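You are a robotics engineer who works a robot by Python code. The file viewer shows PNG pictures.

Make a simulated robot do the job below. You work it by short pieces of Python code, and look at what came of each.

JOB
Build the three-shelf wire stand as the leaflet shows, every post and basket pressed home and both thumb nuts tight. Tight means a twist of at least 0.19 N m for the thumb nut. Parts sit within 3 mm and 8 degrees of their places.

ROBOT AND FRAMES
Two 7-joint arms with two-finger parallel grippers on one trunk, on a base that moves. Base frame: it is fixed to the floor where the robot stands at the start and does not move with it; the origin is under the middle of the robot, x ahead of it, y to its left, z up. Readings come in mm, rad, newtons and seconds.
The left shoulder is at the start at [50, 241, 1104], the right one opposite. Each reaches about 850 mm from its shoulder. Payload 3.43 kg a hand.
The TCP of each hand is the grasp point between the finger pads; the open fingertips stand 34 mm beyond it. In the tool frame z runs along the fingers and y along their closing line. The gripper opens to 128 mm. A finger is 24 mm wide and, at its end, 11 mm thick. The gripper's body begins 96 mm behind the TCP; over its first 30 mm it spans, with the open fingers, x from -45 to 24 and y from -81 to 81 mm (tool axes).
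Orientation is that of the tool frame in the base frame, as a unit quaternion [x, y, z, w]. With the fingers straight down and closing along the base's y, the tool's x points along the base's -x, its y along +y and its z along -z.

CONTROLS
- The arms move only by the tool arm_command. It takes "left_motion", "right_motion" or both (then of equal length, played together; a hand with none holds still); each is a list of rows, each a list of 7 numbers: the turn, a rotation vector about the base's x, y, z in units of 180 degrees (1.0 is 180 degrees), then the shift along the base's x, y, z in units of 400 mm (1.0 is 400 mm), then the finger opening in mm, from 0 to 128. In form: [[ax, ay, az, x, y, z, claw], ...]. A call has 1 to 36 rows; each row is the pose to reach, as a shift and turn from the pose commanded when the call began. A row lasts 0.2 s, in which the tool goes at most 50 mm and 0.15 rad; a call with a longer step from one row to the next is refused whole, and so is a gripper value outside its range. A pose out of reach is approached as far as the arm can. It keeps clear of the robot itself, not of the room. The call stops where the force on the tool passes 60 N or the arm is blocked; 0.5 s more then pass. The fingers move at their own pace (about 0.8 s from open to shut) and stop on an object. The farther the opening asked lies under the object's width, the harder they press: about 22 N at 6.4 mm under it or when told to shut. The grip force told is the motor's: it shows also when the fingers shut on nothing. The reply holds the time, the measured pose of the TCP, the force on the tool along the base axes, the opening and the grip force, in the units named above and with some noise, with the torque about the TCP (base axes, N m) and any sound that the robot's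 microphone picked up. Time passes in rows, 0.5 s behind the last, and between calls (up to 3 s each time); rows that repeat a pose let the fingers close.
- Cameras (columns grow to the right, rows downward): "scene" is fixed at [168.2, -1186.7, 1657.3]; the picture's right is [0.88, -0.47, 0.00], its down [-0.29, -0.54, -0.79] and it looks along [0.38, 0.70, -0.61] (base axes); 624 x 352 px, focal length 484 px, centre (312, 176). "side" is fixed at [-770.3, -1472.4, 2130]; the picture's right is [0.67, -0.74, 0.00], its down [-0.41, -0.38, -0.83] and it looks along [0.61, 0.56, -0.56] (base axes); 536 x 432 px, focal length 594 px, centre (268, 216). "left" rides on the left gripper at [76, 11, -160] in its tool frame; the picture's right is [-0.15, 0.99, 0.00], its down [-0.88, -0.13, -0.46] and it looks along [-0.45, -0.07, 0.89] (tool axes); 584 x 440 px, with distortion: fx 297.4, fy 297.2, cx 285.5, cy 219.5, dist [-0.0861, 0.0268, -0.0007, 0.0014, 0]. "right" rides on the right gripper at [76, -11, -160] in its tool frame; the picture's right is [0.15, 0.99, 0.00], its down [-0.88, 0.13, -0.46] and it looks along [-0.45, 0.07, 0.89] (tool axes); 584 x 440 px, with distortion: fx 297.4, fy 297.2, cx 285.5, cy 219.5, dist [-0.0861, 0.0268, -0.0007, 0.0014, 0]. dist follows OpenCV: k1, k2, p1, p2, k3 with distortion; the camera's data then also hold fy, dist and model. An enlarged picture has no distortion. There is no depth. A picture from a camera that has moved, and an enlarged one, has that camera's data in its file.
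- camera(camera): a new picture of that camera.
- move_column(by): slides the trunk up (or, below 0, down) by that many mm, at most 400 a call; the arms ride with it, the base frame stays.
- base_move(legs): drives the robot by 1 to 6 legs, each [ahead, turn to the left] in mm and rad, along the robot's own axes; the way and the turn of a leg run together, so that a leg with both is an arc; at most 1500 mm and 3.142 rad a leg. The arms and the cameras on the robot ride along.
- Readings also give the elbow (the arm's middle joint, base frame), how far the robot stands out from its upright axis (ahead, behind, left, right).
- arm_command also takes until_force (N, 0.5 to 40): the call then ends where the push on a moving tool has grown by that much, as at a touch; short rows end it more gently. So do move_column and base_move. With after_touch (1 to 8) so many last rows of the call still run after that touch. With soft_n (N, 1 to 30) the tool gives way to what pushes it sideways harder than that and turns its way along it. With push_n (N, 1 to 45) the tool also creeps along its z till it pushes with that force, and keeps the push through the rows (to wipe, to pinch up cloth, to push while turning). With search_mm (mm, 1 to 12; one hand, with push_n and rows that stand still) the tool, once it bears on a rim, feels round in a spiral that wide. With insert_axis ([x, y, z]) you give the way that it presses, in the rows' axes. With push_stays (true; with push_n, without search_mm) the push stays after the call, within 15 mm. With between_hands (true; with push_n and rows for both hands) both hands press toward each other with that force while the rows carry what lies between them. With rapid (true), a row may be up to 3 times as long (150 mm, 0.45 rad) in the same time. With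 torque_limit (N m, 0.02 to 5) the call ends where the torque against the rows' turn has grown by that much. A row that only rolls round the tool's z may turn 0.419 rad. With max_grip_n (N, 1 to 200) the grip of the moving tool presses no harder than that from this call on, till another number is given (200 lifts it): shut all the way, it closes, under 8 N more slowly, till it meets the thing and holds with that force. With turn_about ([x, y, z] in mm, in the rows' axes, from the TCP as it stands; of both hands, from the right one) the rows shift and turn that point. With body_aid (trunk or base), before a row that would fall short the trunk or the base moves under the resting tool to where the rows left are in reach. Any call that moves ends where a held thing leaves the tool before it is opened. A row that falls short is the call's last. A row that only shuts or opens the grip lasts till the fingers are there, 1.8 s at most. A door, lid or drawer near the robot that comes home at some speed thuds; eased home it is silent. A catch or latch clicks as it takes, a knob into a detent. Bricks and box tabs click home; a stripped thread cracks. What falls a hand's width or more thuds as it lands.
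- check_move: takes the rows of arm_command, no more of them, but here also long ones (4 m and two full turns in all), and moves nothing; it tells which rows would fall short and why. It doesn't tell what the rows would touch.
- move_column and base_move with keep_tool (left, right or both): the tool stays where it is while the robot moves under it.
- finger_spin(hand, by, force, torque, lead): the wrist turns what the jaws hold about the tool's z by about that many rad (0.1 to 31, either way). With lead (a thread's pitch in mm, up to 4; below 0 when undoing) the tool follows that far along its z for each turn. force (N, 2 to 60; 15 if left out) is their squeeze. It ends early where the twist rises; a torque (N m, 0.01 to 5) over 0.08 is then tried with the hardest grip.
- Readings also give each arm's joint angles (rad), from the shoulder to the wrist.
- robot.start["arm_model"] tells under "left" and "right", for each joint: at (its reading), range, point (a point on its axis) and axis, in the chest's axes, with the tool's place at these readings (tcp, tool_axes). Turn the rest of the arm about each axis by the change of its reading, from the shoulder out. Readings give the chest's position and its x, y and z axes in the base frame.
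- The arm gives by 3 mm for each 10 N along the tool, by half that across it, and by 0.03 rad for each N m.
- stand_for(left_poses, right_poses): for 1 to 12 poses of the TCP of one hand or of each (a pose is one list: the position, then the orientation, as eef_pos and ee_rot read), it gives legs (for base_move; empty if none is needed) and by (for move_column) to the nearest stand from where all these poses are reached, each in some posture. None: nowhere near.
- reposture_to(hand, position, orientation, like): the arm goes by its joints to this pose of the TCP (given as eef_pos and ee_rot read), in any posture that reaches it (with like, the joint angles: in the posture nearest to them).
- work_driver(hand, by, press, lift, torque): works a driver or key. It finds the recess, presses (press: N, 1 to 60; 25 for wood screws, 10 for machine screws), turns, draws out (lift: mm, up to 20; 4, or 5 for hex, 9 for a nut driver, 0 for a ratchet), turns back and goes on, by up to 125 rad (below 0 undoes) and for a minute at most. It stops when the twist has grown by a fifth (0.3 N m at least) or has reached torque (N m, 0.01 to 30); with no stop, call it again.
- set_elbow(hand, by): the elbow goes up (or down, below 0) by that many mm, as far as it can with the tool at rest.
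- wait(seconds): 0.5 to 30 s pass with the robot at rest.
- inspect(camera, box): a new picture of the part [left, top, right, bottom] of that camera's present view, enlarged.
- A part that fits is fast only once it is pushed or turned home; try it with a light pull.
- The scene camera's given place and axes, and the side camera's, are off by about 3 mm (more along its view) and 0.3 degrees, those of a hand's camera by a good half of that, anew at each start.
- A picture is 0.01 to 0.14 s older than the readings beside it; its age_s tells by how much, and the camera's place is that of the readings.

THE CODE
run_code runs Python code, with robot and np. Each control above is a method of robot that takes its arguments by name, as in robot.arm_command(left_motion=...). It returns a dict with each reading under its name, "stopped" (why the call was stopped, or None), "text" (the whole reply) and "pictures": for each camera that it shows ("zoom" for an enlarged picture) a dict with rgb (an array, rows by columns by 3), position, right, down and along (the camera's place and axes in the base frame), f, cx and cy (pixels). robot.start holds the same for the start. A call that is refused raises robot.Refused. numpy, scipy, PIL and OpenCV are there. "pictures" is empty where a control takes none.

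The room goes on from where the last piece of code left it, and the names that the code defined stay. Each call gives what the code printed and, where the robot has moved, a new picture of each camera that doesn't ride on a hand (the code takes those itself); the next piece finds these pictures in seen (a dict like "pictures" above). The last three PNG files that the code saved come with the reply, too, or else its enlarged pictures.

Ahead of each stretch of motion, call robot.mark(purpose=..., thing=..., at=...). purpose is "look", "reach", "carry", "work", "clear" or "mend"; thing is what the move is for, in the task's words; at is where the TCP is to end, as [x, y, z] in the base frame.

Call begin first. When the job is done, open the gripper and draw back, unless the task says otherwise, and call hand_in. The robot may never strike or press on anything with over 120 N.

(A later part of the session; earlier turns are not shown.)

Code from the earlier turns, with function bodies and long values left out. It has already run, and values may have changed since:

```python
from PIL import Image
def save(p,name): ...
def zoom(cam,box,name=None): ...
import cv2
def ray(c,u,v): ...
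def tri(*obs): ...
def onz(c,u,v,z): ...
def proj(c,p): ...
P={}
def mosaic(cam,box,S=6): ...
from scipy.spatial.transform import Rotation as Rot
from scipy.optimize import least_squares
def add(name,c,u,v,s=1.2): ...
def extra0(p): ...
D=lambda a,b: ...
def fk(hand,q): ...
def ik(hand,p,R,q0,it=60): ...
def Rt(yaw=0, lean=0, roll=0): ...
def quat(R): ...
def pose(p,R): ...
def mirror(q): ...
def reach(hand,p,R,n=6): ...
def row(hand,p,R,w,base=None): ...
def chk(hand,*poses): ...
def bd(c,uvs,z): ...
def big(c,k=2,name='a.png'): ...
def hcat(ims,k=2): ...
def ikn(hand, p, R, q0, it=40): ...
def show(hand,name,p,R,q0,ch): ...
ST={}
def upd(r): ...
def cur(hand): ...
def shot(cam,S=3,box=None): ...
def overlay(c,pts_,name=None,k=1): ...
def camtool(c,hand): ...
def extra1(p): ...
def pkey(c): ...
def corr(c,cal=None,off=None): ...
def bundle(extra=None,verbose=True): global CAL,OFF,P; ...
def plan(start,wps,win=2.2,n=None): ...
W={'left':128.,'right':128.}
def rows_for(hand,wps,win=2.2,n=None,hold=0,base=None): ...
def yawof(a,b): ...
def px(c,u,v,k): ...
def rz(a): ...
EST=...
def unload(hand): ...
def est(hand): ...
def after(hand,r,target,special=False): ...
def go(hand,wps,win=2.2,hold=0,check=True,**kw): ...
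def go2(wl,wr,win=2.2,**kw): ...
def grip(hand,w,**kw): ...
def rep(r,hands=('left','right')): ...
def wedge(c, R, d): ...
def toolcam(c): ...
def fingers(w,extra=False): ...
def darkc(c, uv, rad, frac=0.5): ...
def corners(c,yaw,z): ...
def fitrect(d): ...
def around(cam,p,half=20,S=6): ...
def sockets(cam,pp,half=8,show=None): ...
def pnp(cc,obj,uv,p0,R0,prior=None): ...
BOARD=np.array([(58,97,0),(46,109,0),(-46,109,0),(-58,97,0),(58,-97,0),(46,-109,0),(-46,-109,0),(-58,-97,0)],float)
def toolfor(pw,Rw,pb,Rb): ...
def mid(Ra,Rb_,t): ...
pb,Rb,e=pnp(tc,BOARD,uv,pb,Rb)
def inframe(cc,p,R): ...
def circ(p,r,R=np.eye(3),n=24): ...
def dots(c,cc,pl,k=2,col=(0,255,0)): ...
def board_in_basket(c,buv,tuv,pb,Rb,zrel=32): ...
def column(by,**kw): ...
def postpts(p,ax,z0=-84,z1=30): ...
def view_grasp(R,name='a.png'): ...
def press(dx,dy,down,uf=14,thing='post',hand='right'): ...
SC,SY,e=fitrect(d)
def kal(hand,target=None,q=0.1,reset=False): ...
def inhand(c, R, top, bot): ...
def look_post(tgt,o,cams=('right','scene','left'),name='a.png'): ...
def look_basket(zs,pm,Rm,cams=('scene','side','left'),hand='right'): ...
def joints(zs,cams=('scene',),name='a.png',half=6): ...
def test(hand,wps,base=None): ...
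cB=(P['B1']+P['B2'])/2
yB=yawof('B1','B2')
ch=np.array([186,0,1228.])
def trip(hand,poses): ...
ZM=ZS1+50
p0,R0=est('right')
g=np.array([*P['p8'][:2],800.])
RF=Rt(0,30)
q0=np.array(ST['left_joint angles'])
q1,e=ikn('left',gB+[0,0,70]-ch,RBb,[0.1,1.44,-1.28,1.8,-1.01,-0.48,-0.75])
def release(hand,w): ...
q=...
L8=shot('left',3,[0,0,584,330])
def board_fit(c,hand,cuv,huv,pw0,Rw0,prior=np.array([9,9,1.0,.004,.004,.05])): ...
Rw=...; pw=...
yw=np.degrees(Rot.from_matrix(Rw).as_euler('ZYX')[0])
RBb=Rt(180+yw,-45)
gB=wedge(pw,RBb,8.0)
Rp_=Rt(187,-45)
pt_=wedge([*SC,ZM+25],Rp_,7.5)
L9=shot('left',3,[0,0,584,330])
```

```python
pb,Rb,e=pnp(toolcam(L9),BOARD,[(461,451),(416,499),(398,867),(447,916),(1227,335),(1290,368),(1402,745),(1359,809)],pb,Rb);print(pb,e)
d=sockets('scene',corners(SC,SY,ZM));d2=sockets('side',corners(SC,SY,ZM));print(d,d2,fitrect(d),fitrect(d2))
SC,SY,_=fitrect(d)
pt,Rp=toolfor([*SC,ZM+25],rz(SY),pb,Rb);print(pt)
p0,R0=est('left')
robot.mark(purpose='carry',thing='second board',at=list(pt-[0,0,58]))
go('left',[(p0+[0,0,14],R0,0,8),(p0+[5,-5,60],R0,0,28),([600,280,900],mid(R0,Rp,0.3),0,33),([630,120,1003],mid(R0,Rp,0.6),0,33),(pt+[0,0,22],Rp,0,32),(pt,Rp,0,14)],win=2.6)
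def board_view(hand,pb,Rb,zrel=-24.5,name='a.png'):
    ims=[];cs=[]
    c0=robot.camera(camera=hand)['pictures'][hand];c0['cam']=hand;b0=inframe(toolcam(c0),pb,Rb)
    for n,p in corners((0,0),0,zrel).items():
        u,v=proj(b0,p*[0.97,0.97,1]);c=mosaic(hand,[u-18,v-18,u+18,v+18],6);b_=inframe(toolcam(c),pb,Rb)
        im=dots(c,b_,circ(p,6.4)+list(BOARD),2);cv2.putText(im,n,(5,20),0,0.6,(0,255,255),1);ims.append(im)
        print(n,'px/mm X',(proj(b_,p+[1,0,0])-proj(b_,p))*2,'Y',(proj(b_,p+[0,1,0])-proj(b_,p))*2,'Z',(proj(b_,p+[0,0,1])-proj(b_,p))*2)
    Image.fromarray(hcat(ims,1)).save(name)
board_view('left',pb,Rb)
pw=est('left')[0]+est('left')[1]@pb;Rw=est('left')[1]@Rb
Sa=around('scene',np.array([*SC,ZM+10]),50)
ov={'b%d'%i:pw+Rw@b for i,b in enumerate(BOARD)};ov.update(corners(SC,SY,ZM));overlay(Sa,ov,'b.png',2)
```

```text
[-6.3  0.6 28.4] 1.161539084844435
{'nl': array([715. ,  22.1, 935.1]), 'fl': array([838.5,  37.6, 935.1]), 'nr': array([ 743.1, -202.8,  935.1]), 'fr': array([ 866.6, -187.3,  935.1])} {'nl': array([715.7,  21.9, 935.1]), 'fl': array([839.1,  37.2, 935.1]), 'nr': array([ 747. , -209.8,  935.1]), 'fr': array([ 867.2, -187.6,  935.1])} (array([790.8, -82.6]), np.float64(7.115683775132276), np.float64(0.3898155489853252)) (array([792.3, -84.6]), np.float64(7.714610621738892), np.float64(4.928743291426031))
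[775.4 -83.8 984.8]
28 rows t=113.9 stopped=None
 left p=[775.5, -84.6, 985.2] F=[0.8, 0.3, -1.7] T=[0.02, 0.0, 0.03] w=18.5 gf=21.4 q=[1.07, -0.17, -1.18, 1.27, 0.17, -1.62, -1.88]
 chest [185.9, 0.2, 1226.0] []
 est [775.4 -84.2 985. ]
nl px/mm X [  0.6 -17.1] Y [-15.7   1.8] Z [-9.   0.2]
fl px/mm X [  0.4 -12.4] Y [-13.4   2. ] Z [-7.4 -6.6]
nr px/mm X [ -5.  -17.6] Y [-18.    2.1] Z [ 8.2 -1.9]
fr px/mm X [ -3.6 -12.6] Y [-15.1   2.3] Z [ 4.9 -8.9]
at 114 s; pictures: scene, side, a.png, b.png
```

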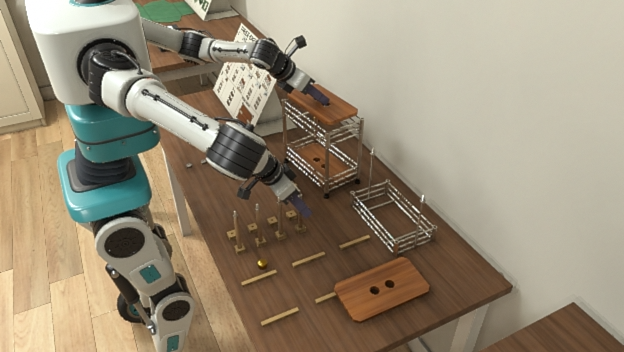

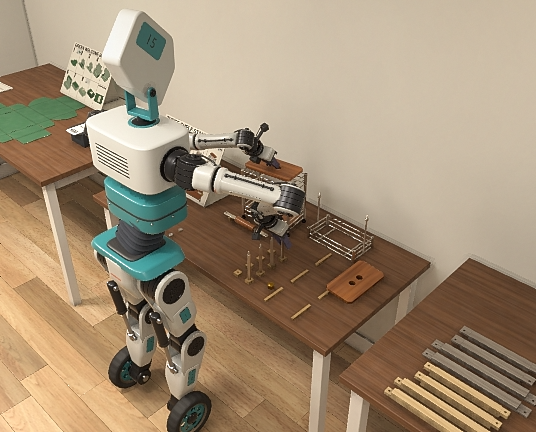

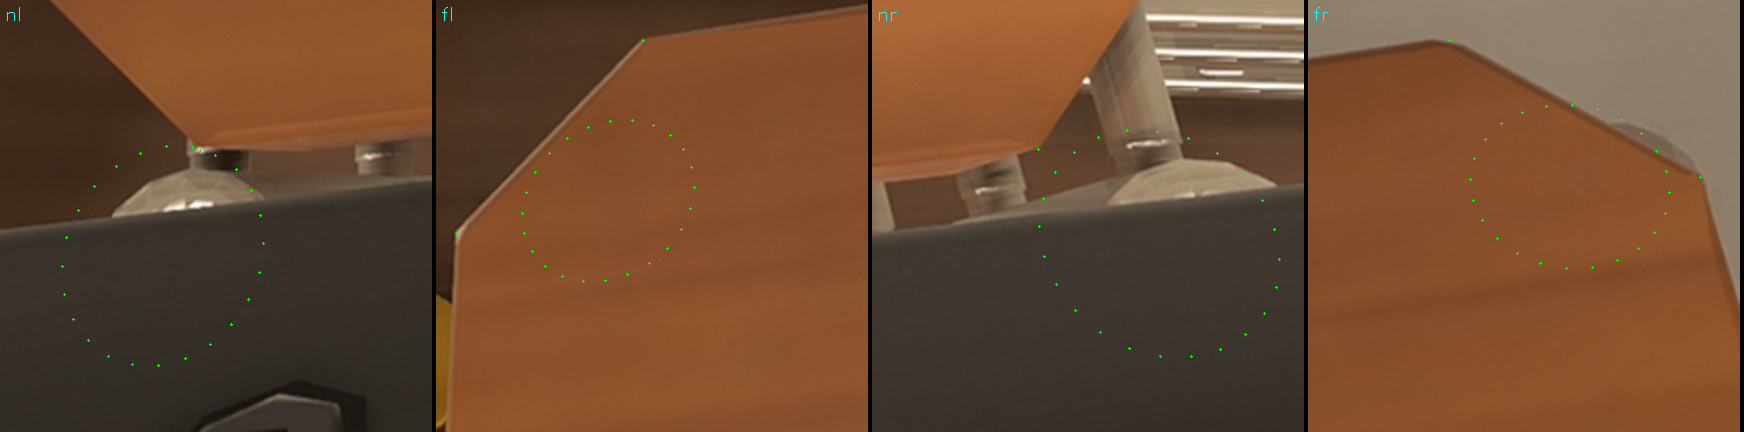

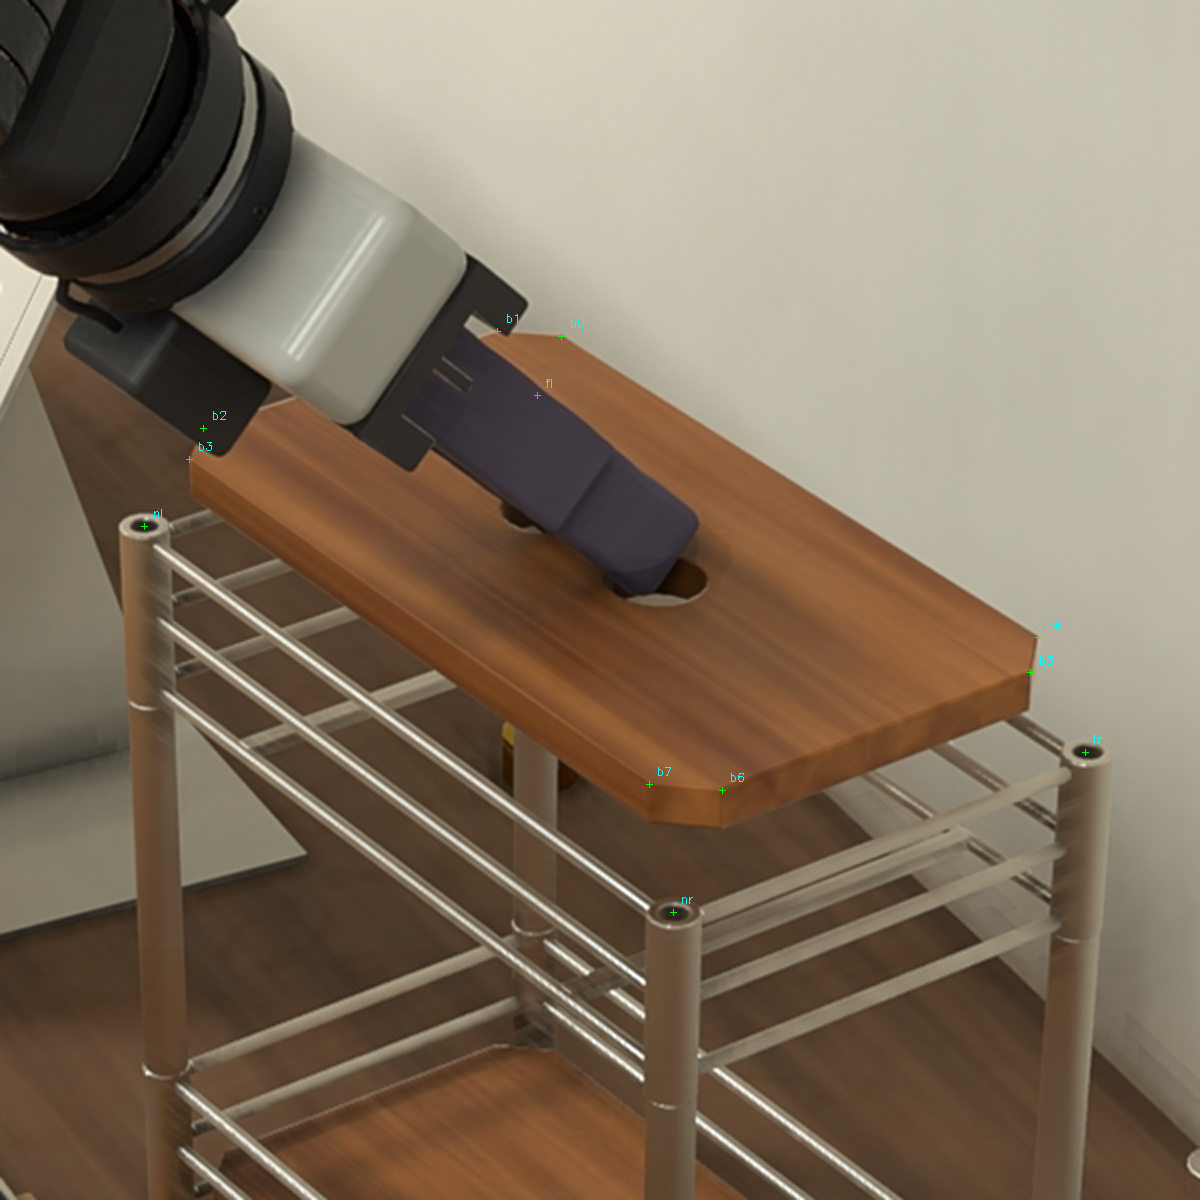

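```python
ZM=936.4
d=sockets('scene',corners(SC,SY,ZM));SC,SY,_=fitrect(d);print(SC,SY)
p0,R0=est('left');p1=p0+rz(SY)@[-1.7,-2.0,0]
go('left',[(p1-[0,0,6],R0,0,5),(p1-[0,0,59],R0,0,5)],win=1.2,until_force=3.5)
L7=shot('left',2,[0,0,584,330]);save(L7,'a.png')
```

```text
[788.5 -85. ] 7.540667765711382
14 rows t=117.5 stopped=stopped in row 14 (left hand): the force on the tool changed by as much as was asked; the commanded pose now lies on the row's line, as far along as the tool got
 left p=[773.5, -86.3, 928.6] F=[1.1, 0.1, -0.1] T=[0.02, 0.01, 0.01] w=18.5 gf=21.7 q=[0.99, -0.17, -1.25, 1.2, 0.12, -1.51, -1.82]
 chest [185.8, 0.3, 1226.0] ["stopped in row 14 (left hand): the force on the tool changed by as much as was asked; the commanded pose now lies on the row's line, as far along as the tool got"]
 est [773.5 -86.3 928.9]
at 118 s; pictures: scene, side, a.png
```

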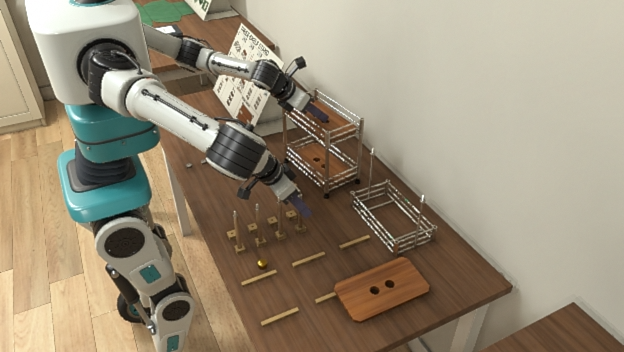

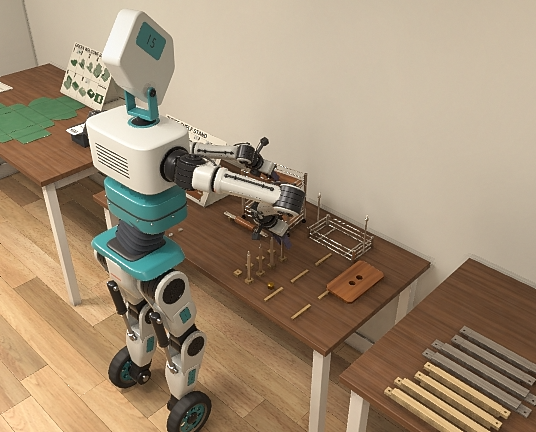

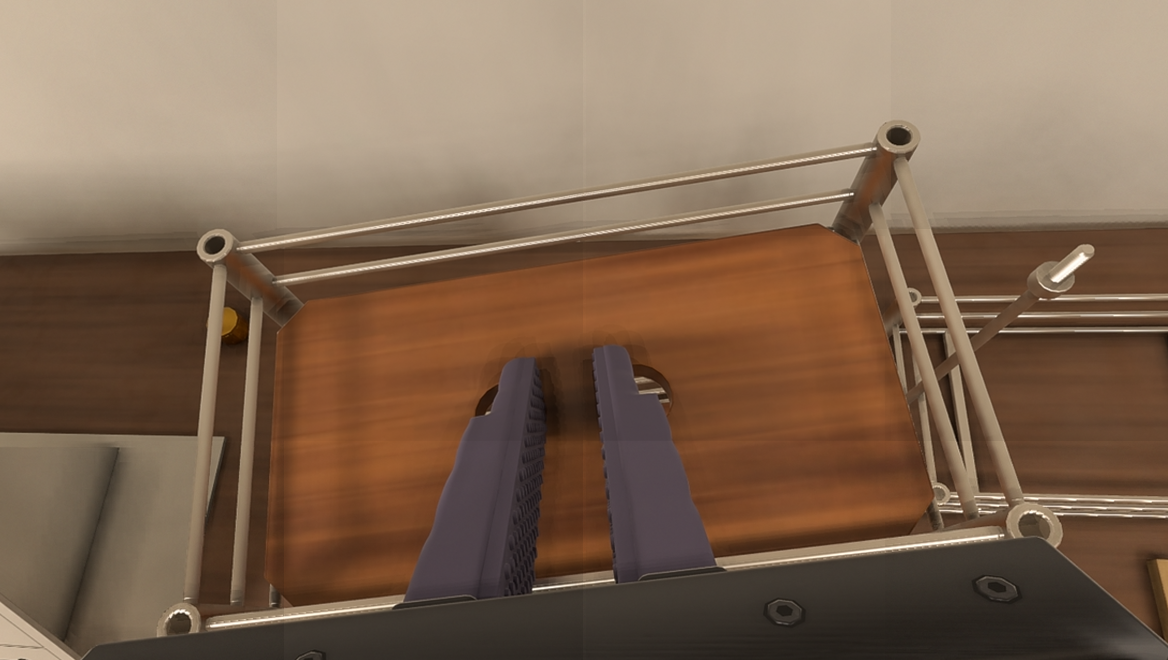

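```python
board_in_basket(L7,{0:(306,301),1:(277,332),2:(265,576),4:(819,224),5:(861,245),6:(935,497)},{'fl':(215,245),'fr':(898.5,136),'nr':(1034,527),'nl':(180,624)},pb,Rb)
SC,SY=np.array([790.1,-84.1]),7.15
robot.mark(purpose='clear',thing='second board',at=[640,175,1090])
release('left',32)
p0,R0=est('left')
go('left',[(p0+[0,0,22],R0,32,14),(p0+[-15,0,70],R0,33,35),([640,175,1090],Rt(165,-45),33,45)])
d=sockets('scene',corners(SC,SY,ZM),show='b.png');SC,SY,e=fitrect(d);print(SC,SY,e);CM=corners(SC,SY,ZM)
c8=view_grasp(RF)
```

```text
board in basket [ -1.    0.6 -32.3] [ 0.  -0.3  0. ] err 1.9670633667566335 0.8747387085566061 basket in world [790.  -85.3 936.9]
t=118.2 stopped=None
 left p=[773.4, -86.3, 928.5] F=[0.2, 0.3, 0.9] T=[-0.02, -0.04, 0.02] w=32.5 gf=0.1 q=[0.99, -0.17, -1.25, 1.2, 0.12, -1.51, -1.82]
 chest [185.8, 0.3, 1226.0] ['left_mean force: [-0.08, 0.02, 0.38]', 'right_mean force: [-0.07, 0.14, 0.08]']
12 rows t=121.0 stopped=None
 left p=[639.0, 174.4, 1090.6] F=[0.0, 0.0, -0.1] T=[-0.01, -0.01, -0.01] w=32.5 gf=0.1 q=[0.87, 0.85, -0.66, 2.44, 0.84, -1.68, -2.27]
 chest [185.7, -0.6, 1228.0] []
 est [ 639.4  174.6 1090.4]
[789.7 -84.6] 7.103637597290263 0.2615199613524055
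at 121 s; pictures: scene, side, b.png, a.png
```

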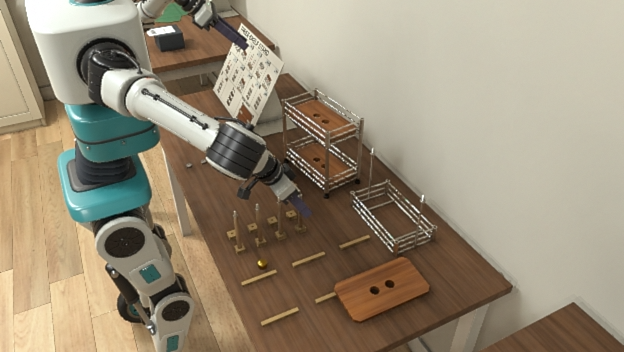

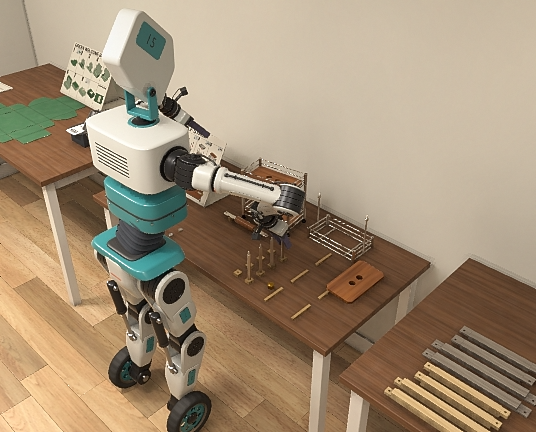

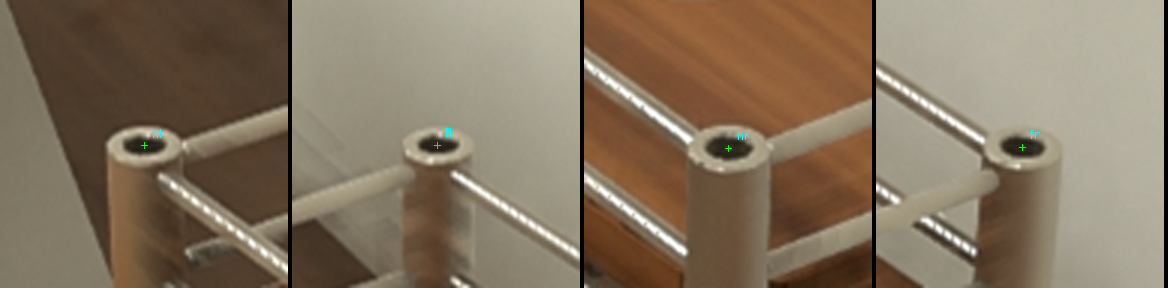

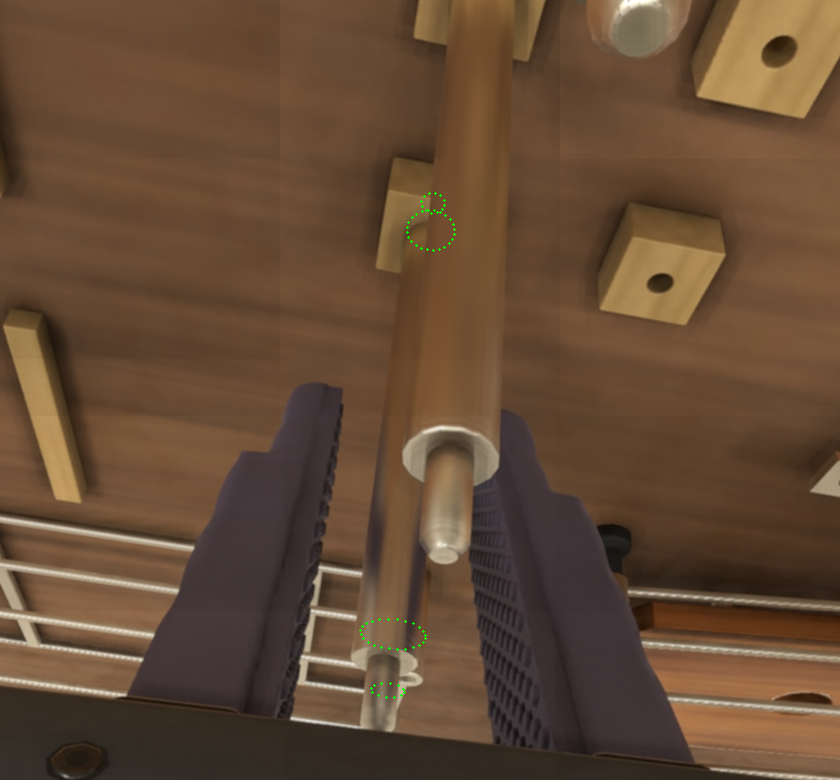

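```python
def inhand(c,R,top,bot):
    tc=toolcam(c)
    f=lambda x:np.concatenate([proj(tc,R.T@(x+[0,0,115.8]))-top,(proj(tc,R.T@x)-bot)*0.5])
    s=least_squares(f,[0,0,-85.]);print('inhand',s.x,s.fun);return s.x
def close_on(hand,shift):
    p0,R0=est(hand);r=robot.arm_command(**{hand+'_motion':[row(hand,p0+shift,R0,20,(p0,R0)),row(hand,p0+shift,R0,0,(p0,R0))]});W[hand]=0;rep(r,(hand,));kal(hand,(p0+shift,R0),q=0.02)
o=inhand(c8,RF,(384,659),(426,240))
close_on('right',[0,o[1],0]);o[1]=0
g=est('right')[0]
RP=Rt(15,30);oP=rz(15)@o
robot.mark(purpose='carry',thing='post 5',at=list(CM['fl']-oP))
h=CM['fl']-oP+[0,0,19.5]
go('right',[(g+[0,0,22],RF,0,10),([620,-275,950],RF,0,40),([670,-190,h[2]+30],mid(RF,RP,0.4),0,42),(h+[0,0,28],RP,0,42),(h,RP,0,14)])
V=look_post(CM['fl'],oP)
```

```text
inhand [  0.8  -1.1 -82.1] [ 0.2  0.  -0.6 -0.1]
t=121.9 stopped=None
 right p=[605.5, -296.1, 794.6] F=[-1.0, 0.5, 1.1] T=[0.1, 0.13, 0.0] w=10.8 gf=22.0 q=[1.29, 1.12, -2.11, 2.08, -2.79, 0.88, -1.57]
 chest [185.7, -0.5, 1228.0] []
21 rows t=126.4 stopped=None
 right p=[837.4, 35.2, 1039.4] F=[0.1, 0.0, 0.1] T=[-0.02, -0.01, -0.02] w=10.8 gf=22.0 q=[1.68, 0.05, -1.72, 1.07, -1.79, 1.13, -2.3]
 chest [185.8, -0.3, 1231.3] []
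 est [ 837.    35.1 1038.7]
predicted offset [ 0.5  0.1 20.3]
at 126 s; pictures: scene, side, a.png
```

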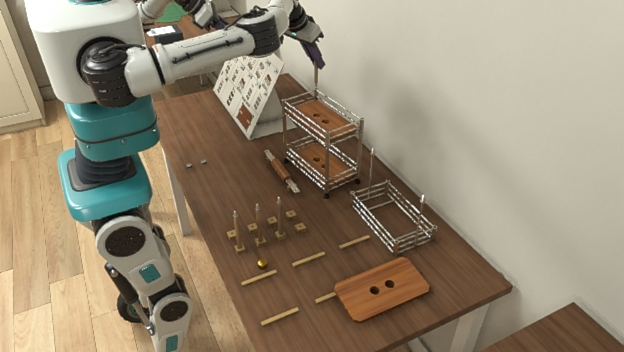

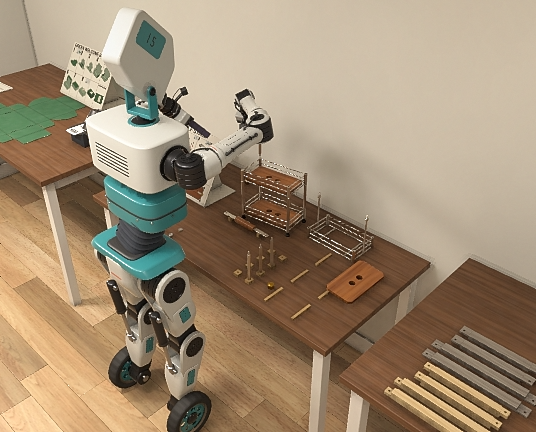

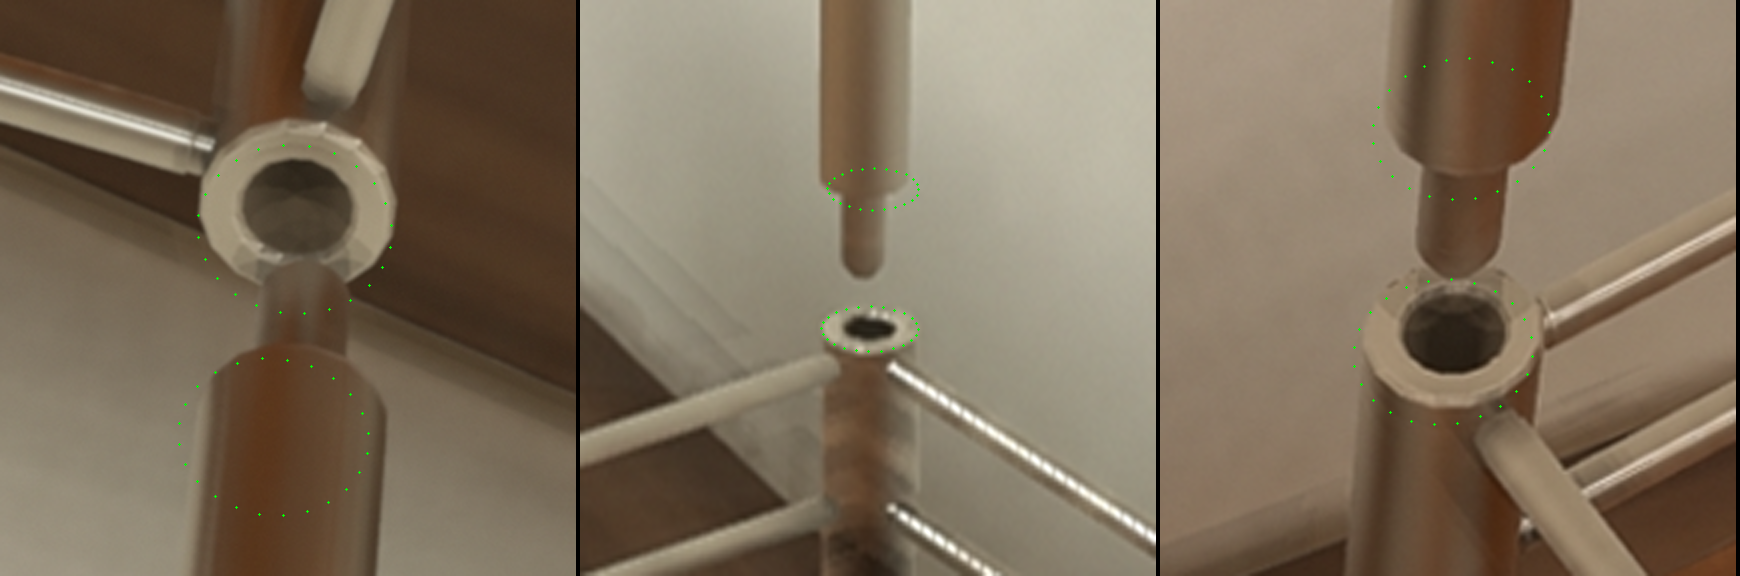

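```python
def solve_rel(V,tgt,o,rel,hand='right'):
    A=[];b=[]
    for cam,dv in rel.items():
        cc=corr(V[cam]);k={'right':2,'left':3}.get(cam,4);q=tgt+[0,0,20]
        A.append(np.array([(proj(cc,q+e)-proj(cc,q))*k for e in np.eye(3)]).T);b+=list(dv)
    A=np.vstack(A);x=np.linalg.lstsq(A,np.array(b,float),rcond=None)[0];off=est(hand)[0]+o-tgt+x
    print('offset',off,'res',A@x-b);return off
off=solve_rel(V,CM['fl'],oP,{'right':(14,11),'scene':(-9,-11),'left':(0,-6)})
r=press(-off[0],-off[1],off[2]+4.5,thing='post 5')
joints(ZM,('scene','left'))
```

```text
offset [-0.5  0.7 22. ] res [-0.4 -0.8  0.2 -1.3 -0.6 -0. ]
8 rows t=128.3 stopped=None
 right p=[837.1, 34.3, 1017.0] F=[-2.8, -1.2, 7.2] T=[-0.06, 0.1, 0.01] w=11.0 gf=21.9 q=[1.64, 0.05, -1.74, 1.06, -1.82, 1.09, -2.29]
 chest [186.1, -0.4, 1230.3] ['heard: snap']
 est [ 837.5   34.4 1012.2]
at 128 s; pictures: scene, side, a.png
```

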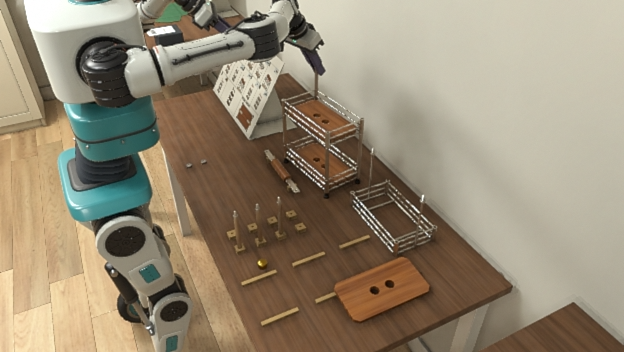

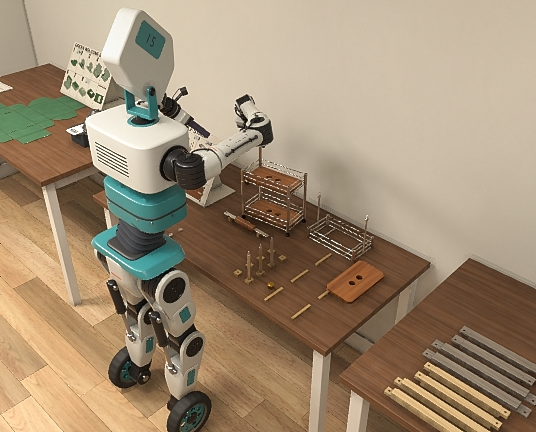

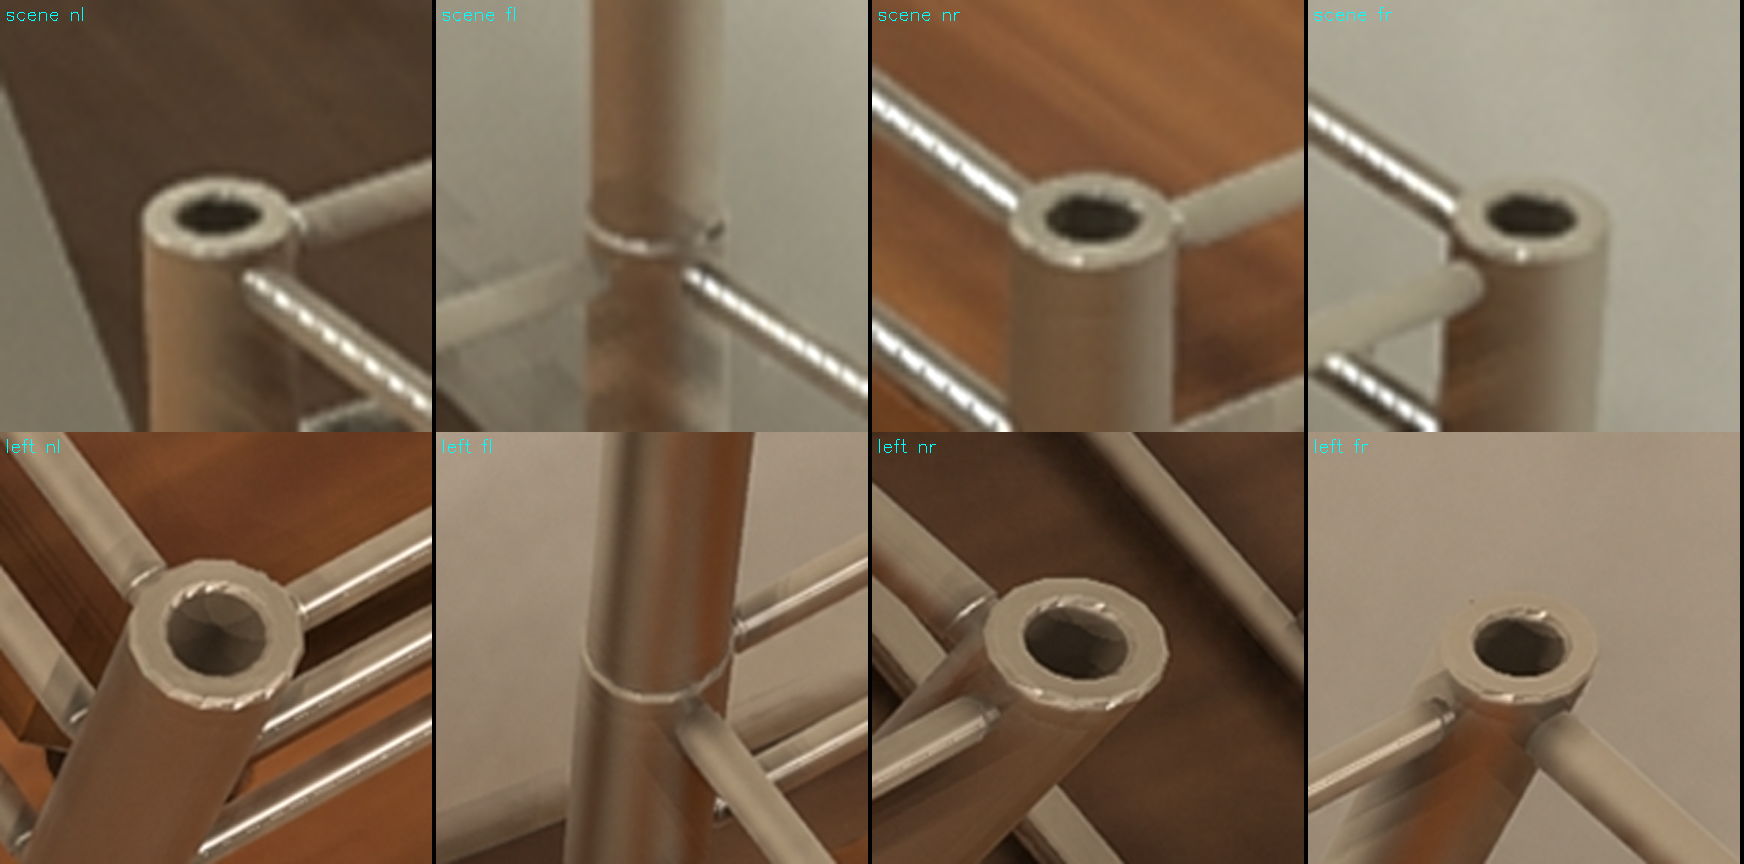

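```python
robot.mark(purpose='clear',thing='post 5',at=list(est('right')[0]-60*RP[:,2]))
release('right',30)
p0,R0=est('right')
g=np.array([*P['p6'][:2],800.]);RF=Rt(-8,20)
robot.mark(purpose='reach',thing='post 6',at=list(g))
go('right',[(p0-60*R0[:,2],R0,34,35),([660,-170,1010],mid(R0,RF,0.6),34,45),(g+[15,0,90],RF,34,45),(g,RF,30,22)])
c=view_grasp(RF)
```

```text
t=129.9 stopped=None
 right p=[837.2, 34.1, 1017.1] F=[-0.5, -0.7, -0.7] T=[-0.03, -0.01, -0.01] w=29.8 gf=0.0 q=[1.65, 0.05, -1.74, 1.07, -1.82, 1.09, -2.28]
 chest [186.5, 0.7, 1230.5] ['left_mean force: [-0.15, -0.07, 0.1]', 'right_mean force: [-0.18, 0.07, 0.0]']
19 rows t=134.0 stopped=None
 right p=[547.4, -291.5, 795.1] F=[0.2, -0.2, 0.7] T=[-0.04, 0.03, 0.01] w=31.0 gf=0.2 q=[1.35, 1.13, -2.16, 2.19, -2.58, 1.0, -1.52]
 chest [186.9, -0.6, 1227.1] []
 est [ 547.1 -292.4  797. ]
at 134 s; pictures: scene, side, a.png
```

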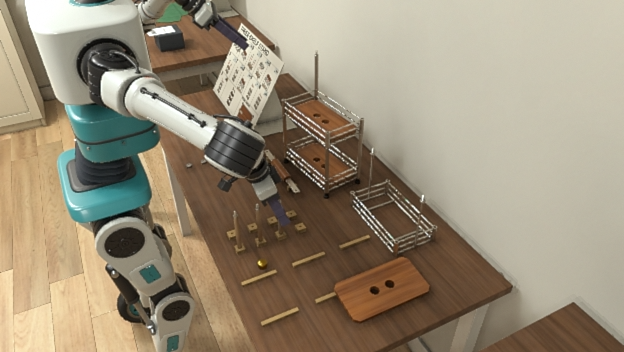

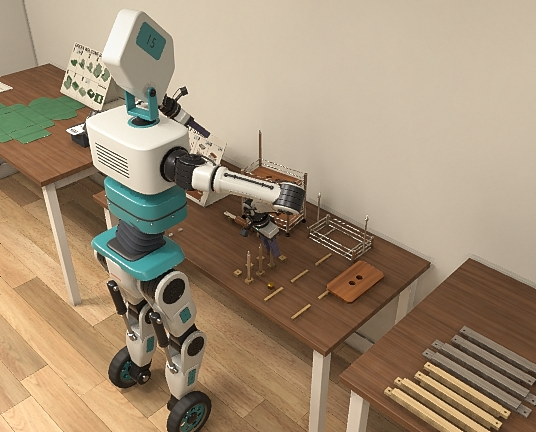

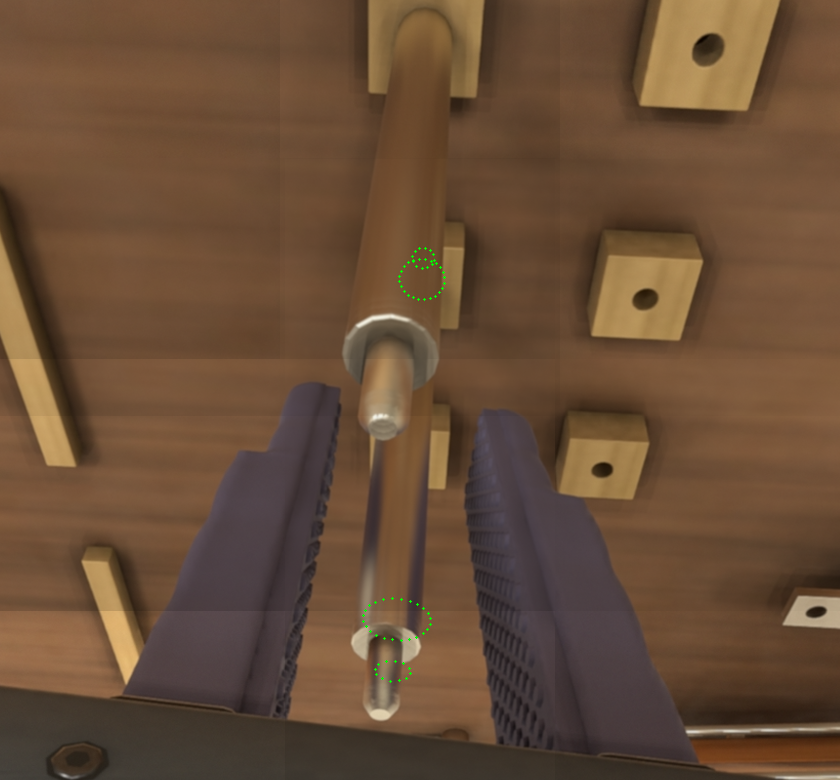

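```python
def release(hand,w):
    r=robot.arm_command(**{hand+'_motion':[[0,0,0,0,0,0,w]]});W[hand]=w;rep(r,(hand,));EST[hand][2]+=0.5;return r
kal('right',reset=True)
def inhand2(c,R,top):
    tc=toolcam(c);dz=831.5-cur('right')[0][2]
    f=lambda x:proj(tc,R.T@np.array([x[0],x[1],dz]))-top
    s=least_squares(f,[0,0.]);o=np.array([*s.x,dz-115.8]);print('inhand',o);return o
o=inhand2(c,RF,(386,643))
sy=RF[:,1]*(o@RF[:,1]);close_on('right',sy);o=o-sy
g=est('right')[0]
RP=Rt(-8,20);oP=o
robot.mark(purpose='carry',thing='post 6',at=list(CM['fr']-oP))
h=CM['fr']-oP+[0,0,19.5]
go('right',[(g+[0,0,22],RF,0,10),([590,-285,930],RF,0,40),([680,-255,h[2]+28],RF,0,42),(h+[0,0,28],RP,0,42),(h,RP,0,14)])
V=look_post(CM['fr'],oP)
```

```text
inhand [ -3.   -1.3 -79.4]
t=134.7 stopped=None
 right p=[546.9, -294.4, 795.2] F=[0.0, 1.1, 0.4] T=[0.02, -0.02, 0.0] w=11.6 gf=21.8 q=[1.35, 1.14, -2.16, 2.19, -2.58, 0.99, -1.53]
 chest [187.1, -0.5, 1227.2] []
19 rows t=138.9 stopped=None
 right p=[867.6, -190.0, 1035.6] F=[-0.1, -0.3, -0.8] T=[-0.04, -0.03, -0.01] w=11.2 gf=21.7 q=[1.71, 0.37, -1.76, 0.99, -1.63, 1.27, -2.35]
 chest [186.2, -0.4, 1229.5] []
 est [ 867.8 -189.7 1035.5]
predicted offset [-0.2 -0.3 19.7]
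at 139 s; pictures: scene, side, a.png
```

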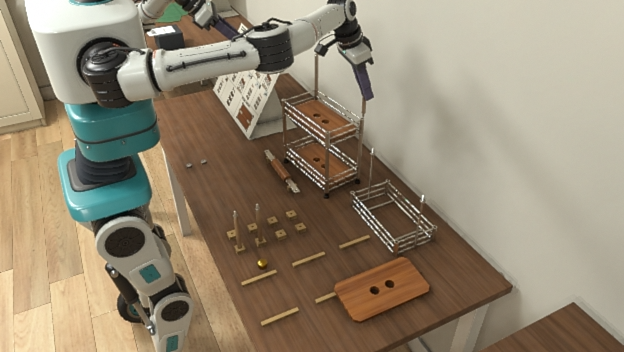

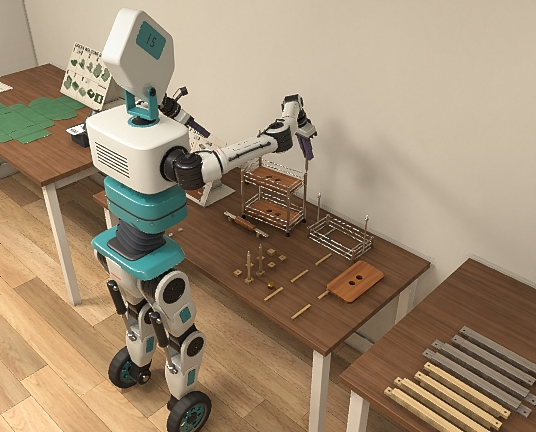

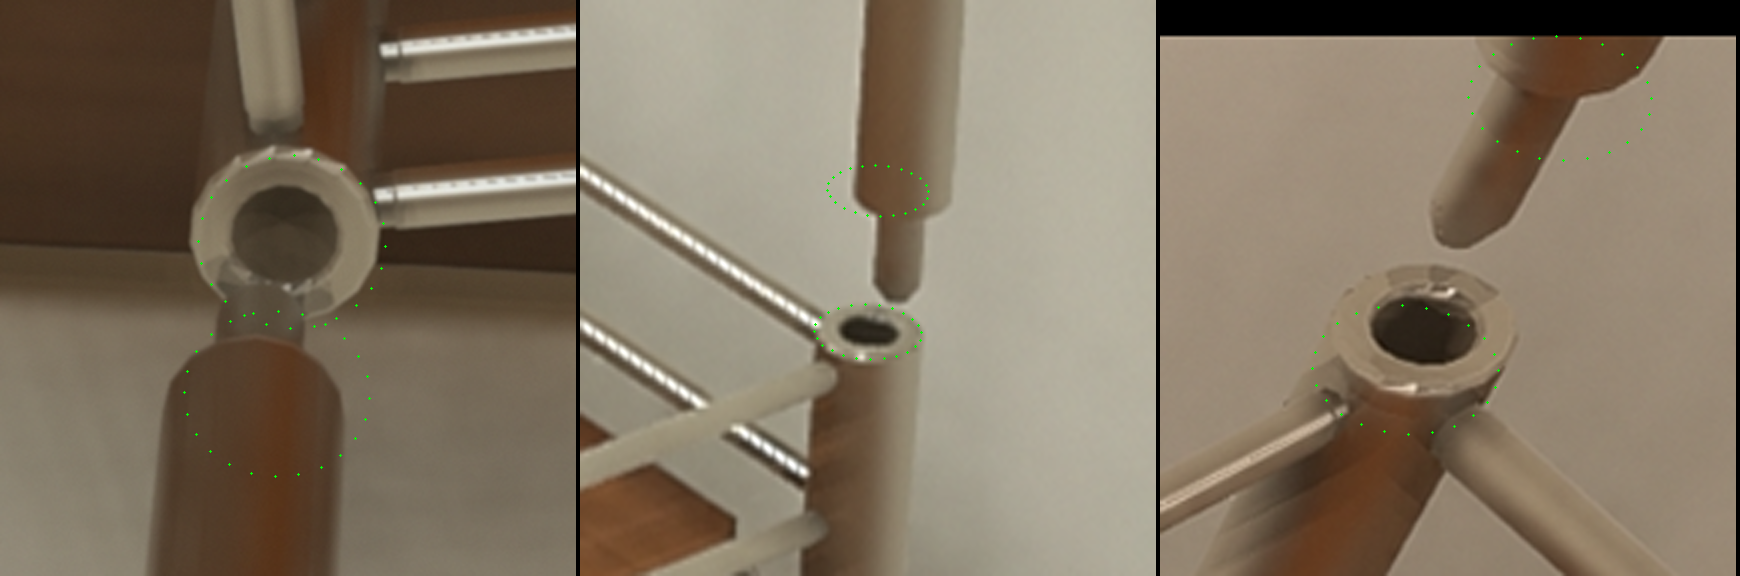

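```python
off=solve_rel(V,CM['fr'],oP,{'right':(-18,34),'scene':(25,3),'left':(-9,-21)})
def press(dx,dy,down,uf=14,thing='post',hand='right',first=2):
    p0,R0=est(hand);p1=p0+[dx,dy,0]
    robot.mark(purpose='work',thing=thing,at=list(p1-[0,0,down-4]))
    return go(hand,[(p1-[0,0,first],R0,0,3),(p1-[0,0,down],R0,0,4)],win=1,until_force=uf)
r=press(-off[0],-off[1],off[2]+4.5,thing='post 6')
joints(ZM,('scene','left'))
```

```text
offset [ 2.5 -1.5 19.1] res [-1.  -1.8 -0.7 -0.2 -1.6 -1.8]
8 rows t=140.8 stopped=None
 right p=[864.9, -189.0, 1017.4] F=[1.0, -0.9, 8.2] T=[0.03, 0.3, 0.01] w=11.2 gf=22.6 q=[1.68, 0.37, -1.77, 1.0, -1.65, 1.24, -2.33]
 chest [184.9, 0.4, 1228.6] ['heard: snap']
 est [ 865.2 -188.2 1011.8]
at 141 s; pictures: scene, side, a.png
```

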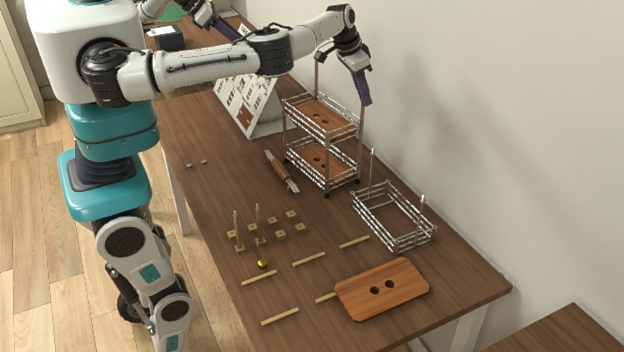

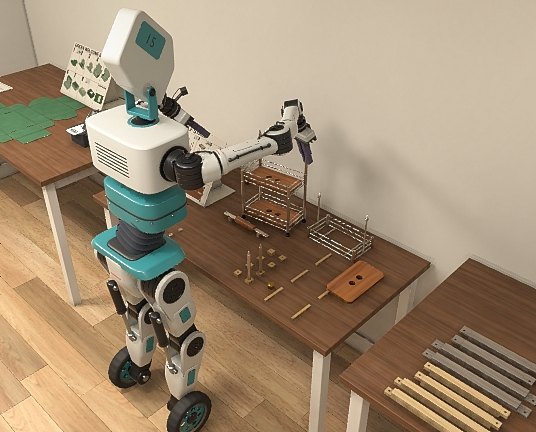

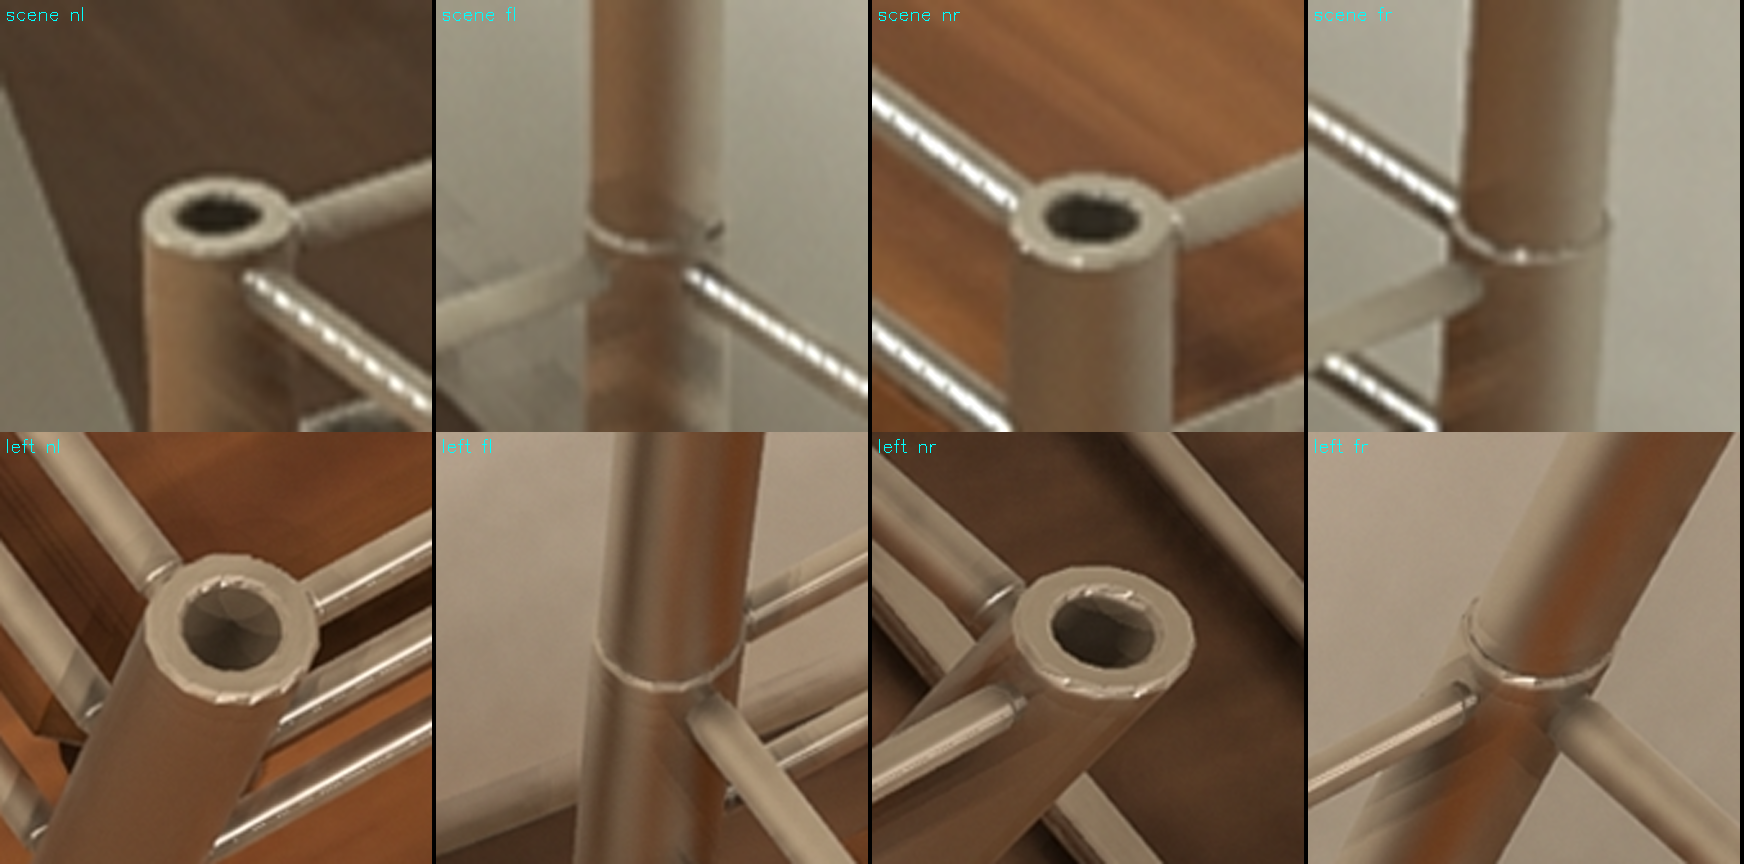

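```python
robot.mark(purpose='clear',thing='post 6',at=list(est('right')[0]-60*RP[:,2]))
release('right',30)
p0,R0=est('right')
g=np.array([*P['p4'][:2],800.]);RF=Rt(-10,0)
robot.mark(purpose='reach',thing='post 7',at=list(g))
go('right',[(p0+[-50,7,25],R0,34,35),([670,-250,1005],mid(R0,RF,0.5),34,45),(g+[50,-8,60],RF,34,45),(g,RF,30,22)])
c=view_grasp(RF)
```

```text
t=142.0 stopped=None
 right p=[865.1, -188.9, 1014.9] F=[-0.5, -0.6, -0.6] T=[0.0, -0.01, 0.02] w=30.2 gf=0.0 q=[1.68, 0.37, -1.77, 1.0, -1.65, 1.25, -2.33]
 chest [185.8, -0.3, 1228.3] ['left_mean force: [0.34, 0.1, 0.2]', 'right_mean force: [-0.38, -0.35, 0.37]']
16 rows t=145.8 stopped=None
 right p=[487.8, -293.0, 799.4] F=[0.8, -0.2, -0.1] T=[0.0, 0.02, 0.03] w=30.2 gf=0.0 q=[1.34, 1.17, -2.08, 2.16, -2.09, 1.06, -1.81]
 chest [186.1, 0.0, 1231.5] []
 est [ 487.4 -292.8  799.6]
at 146 s; pictures: scene, side, a.png
```

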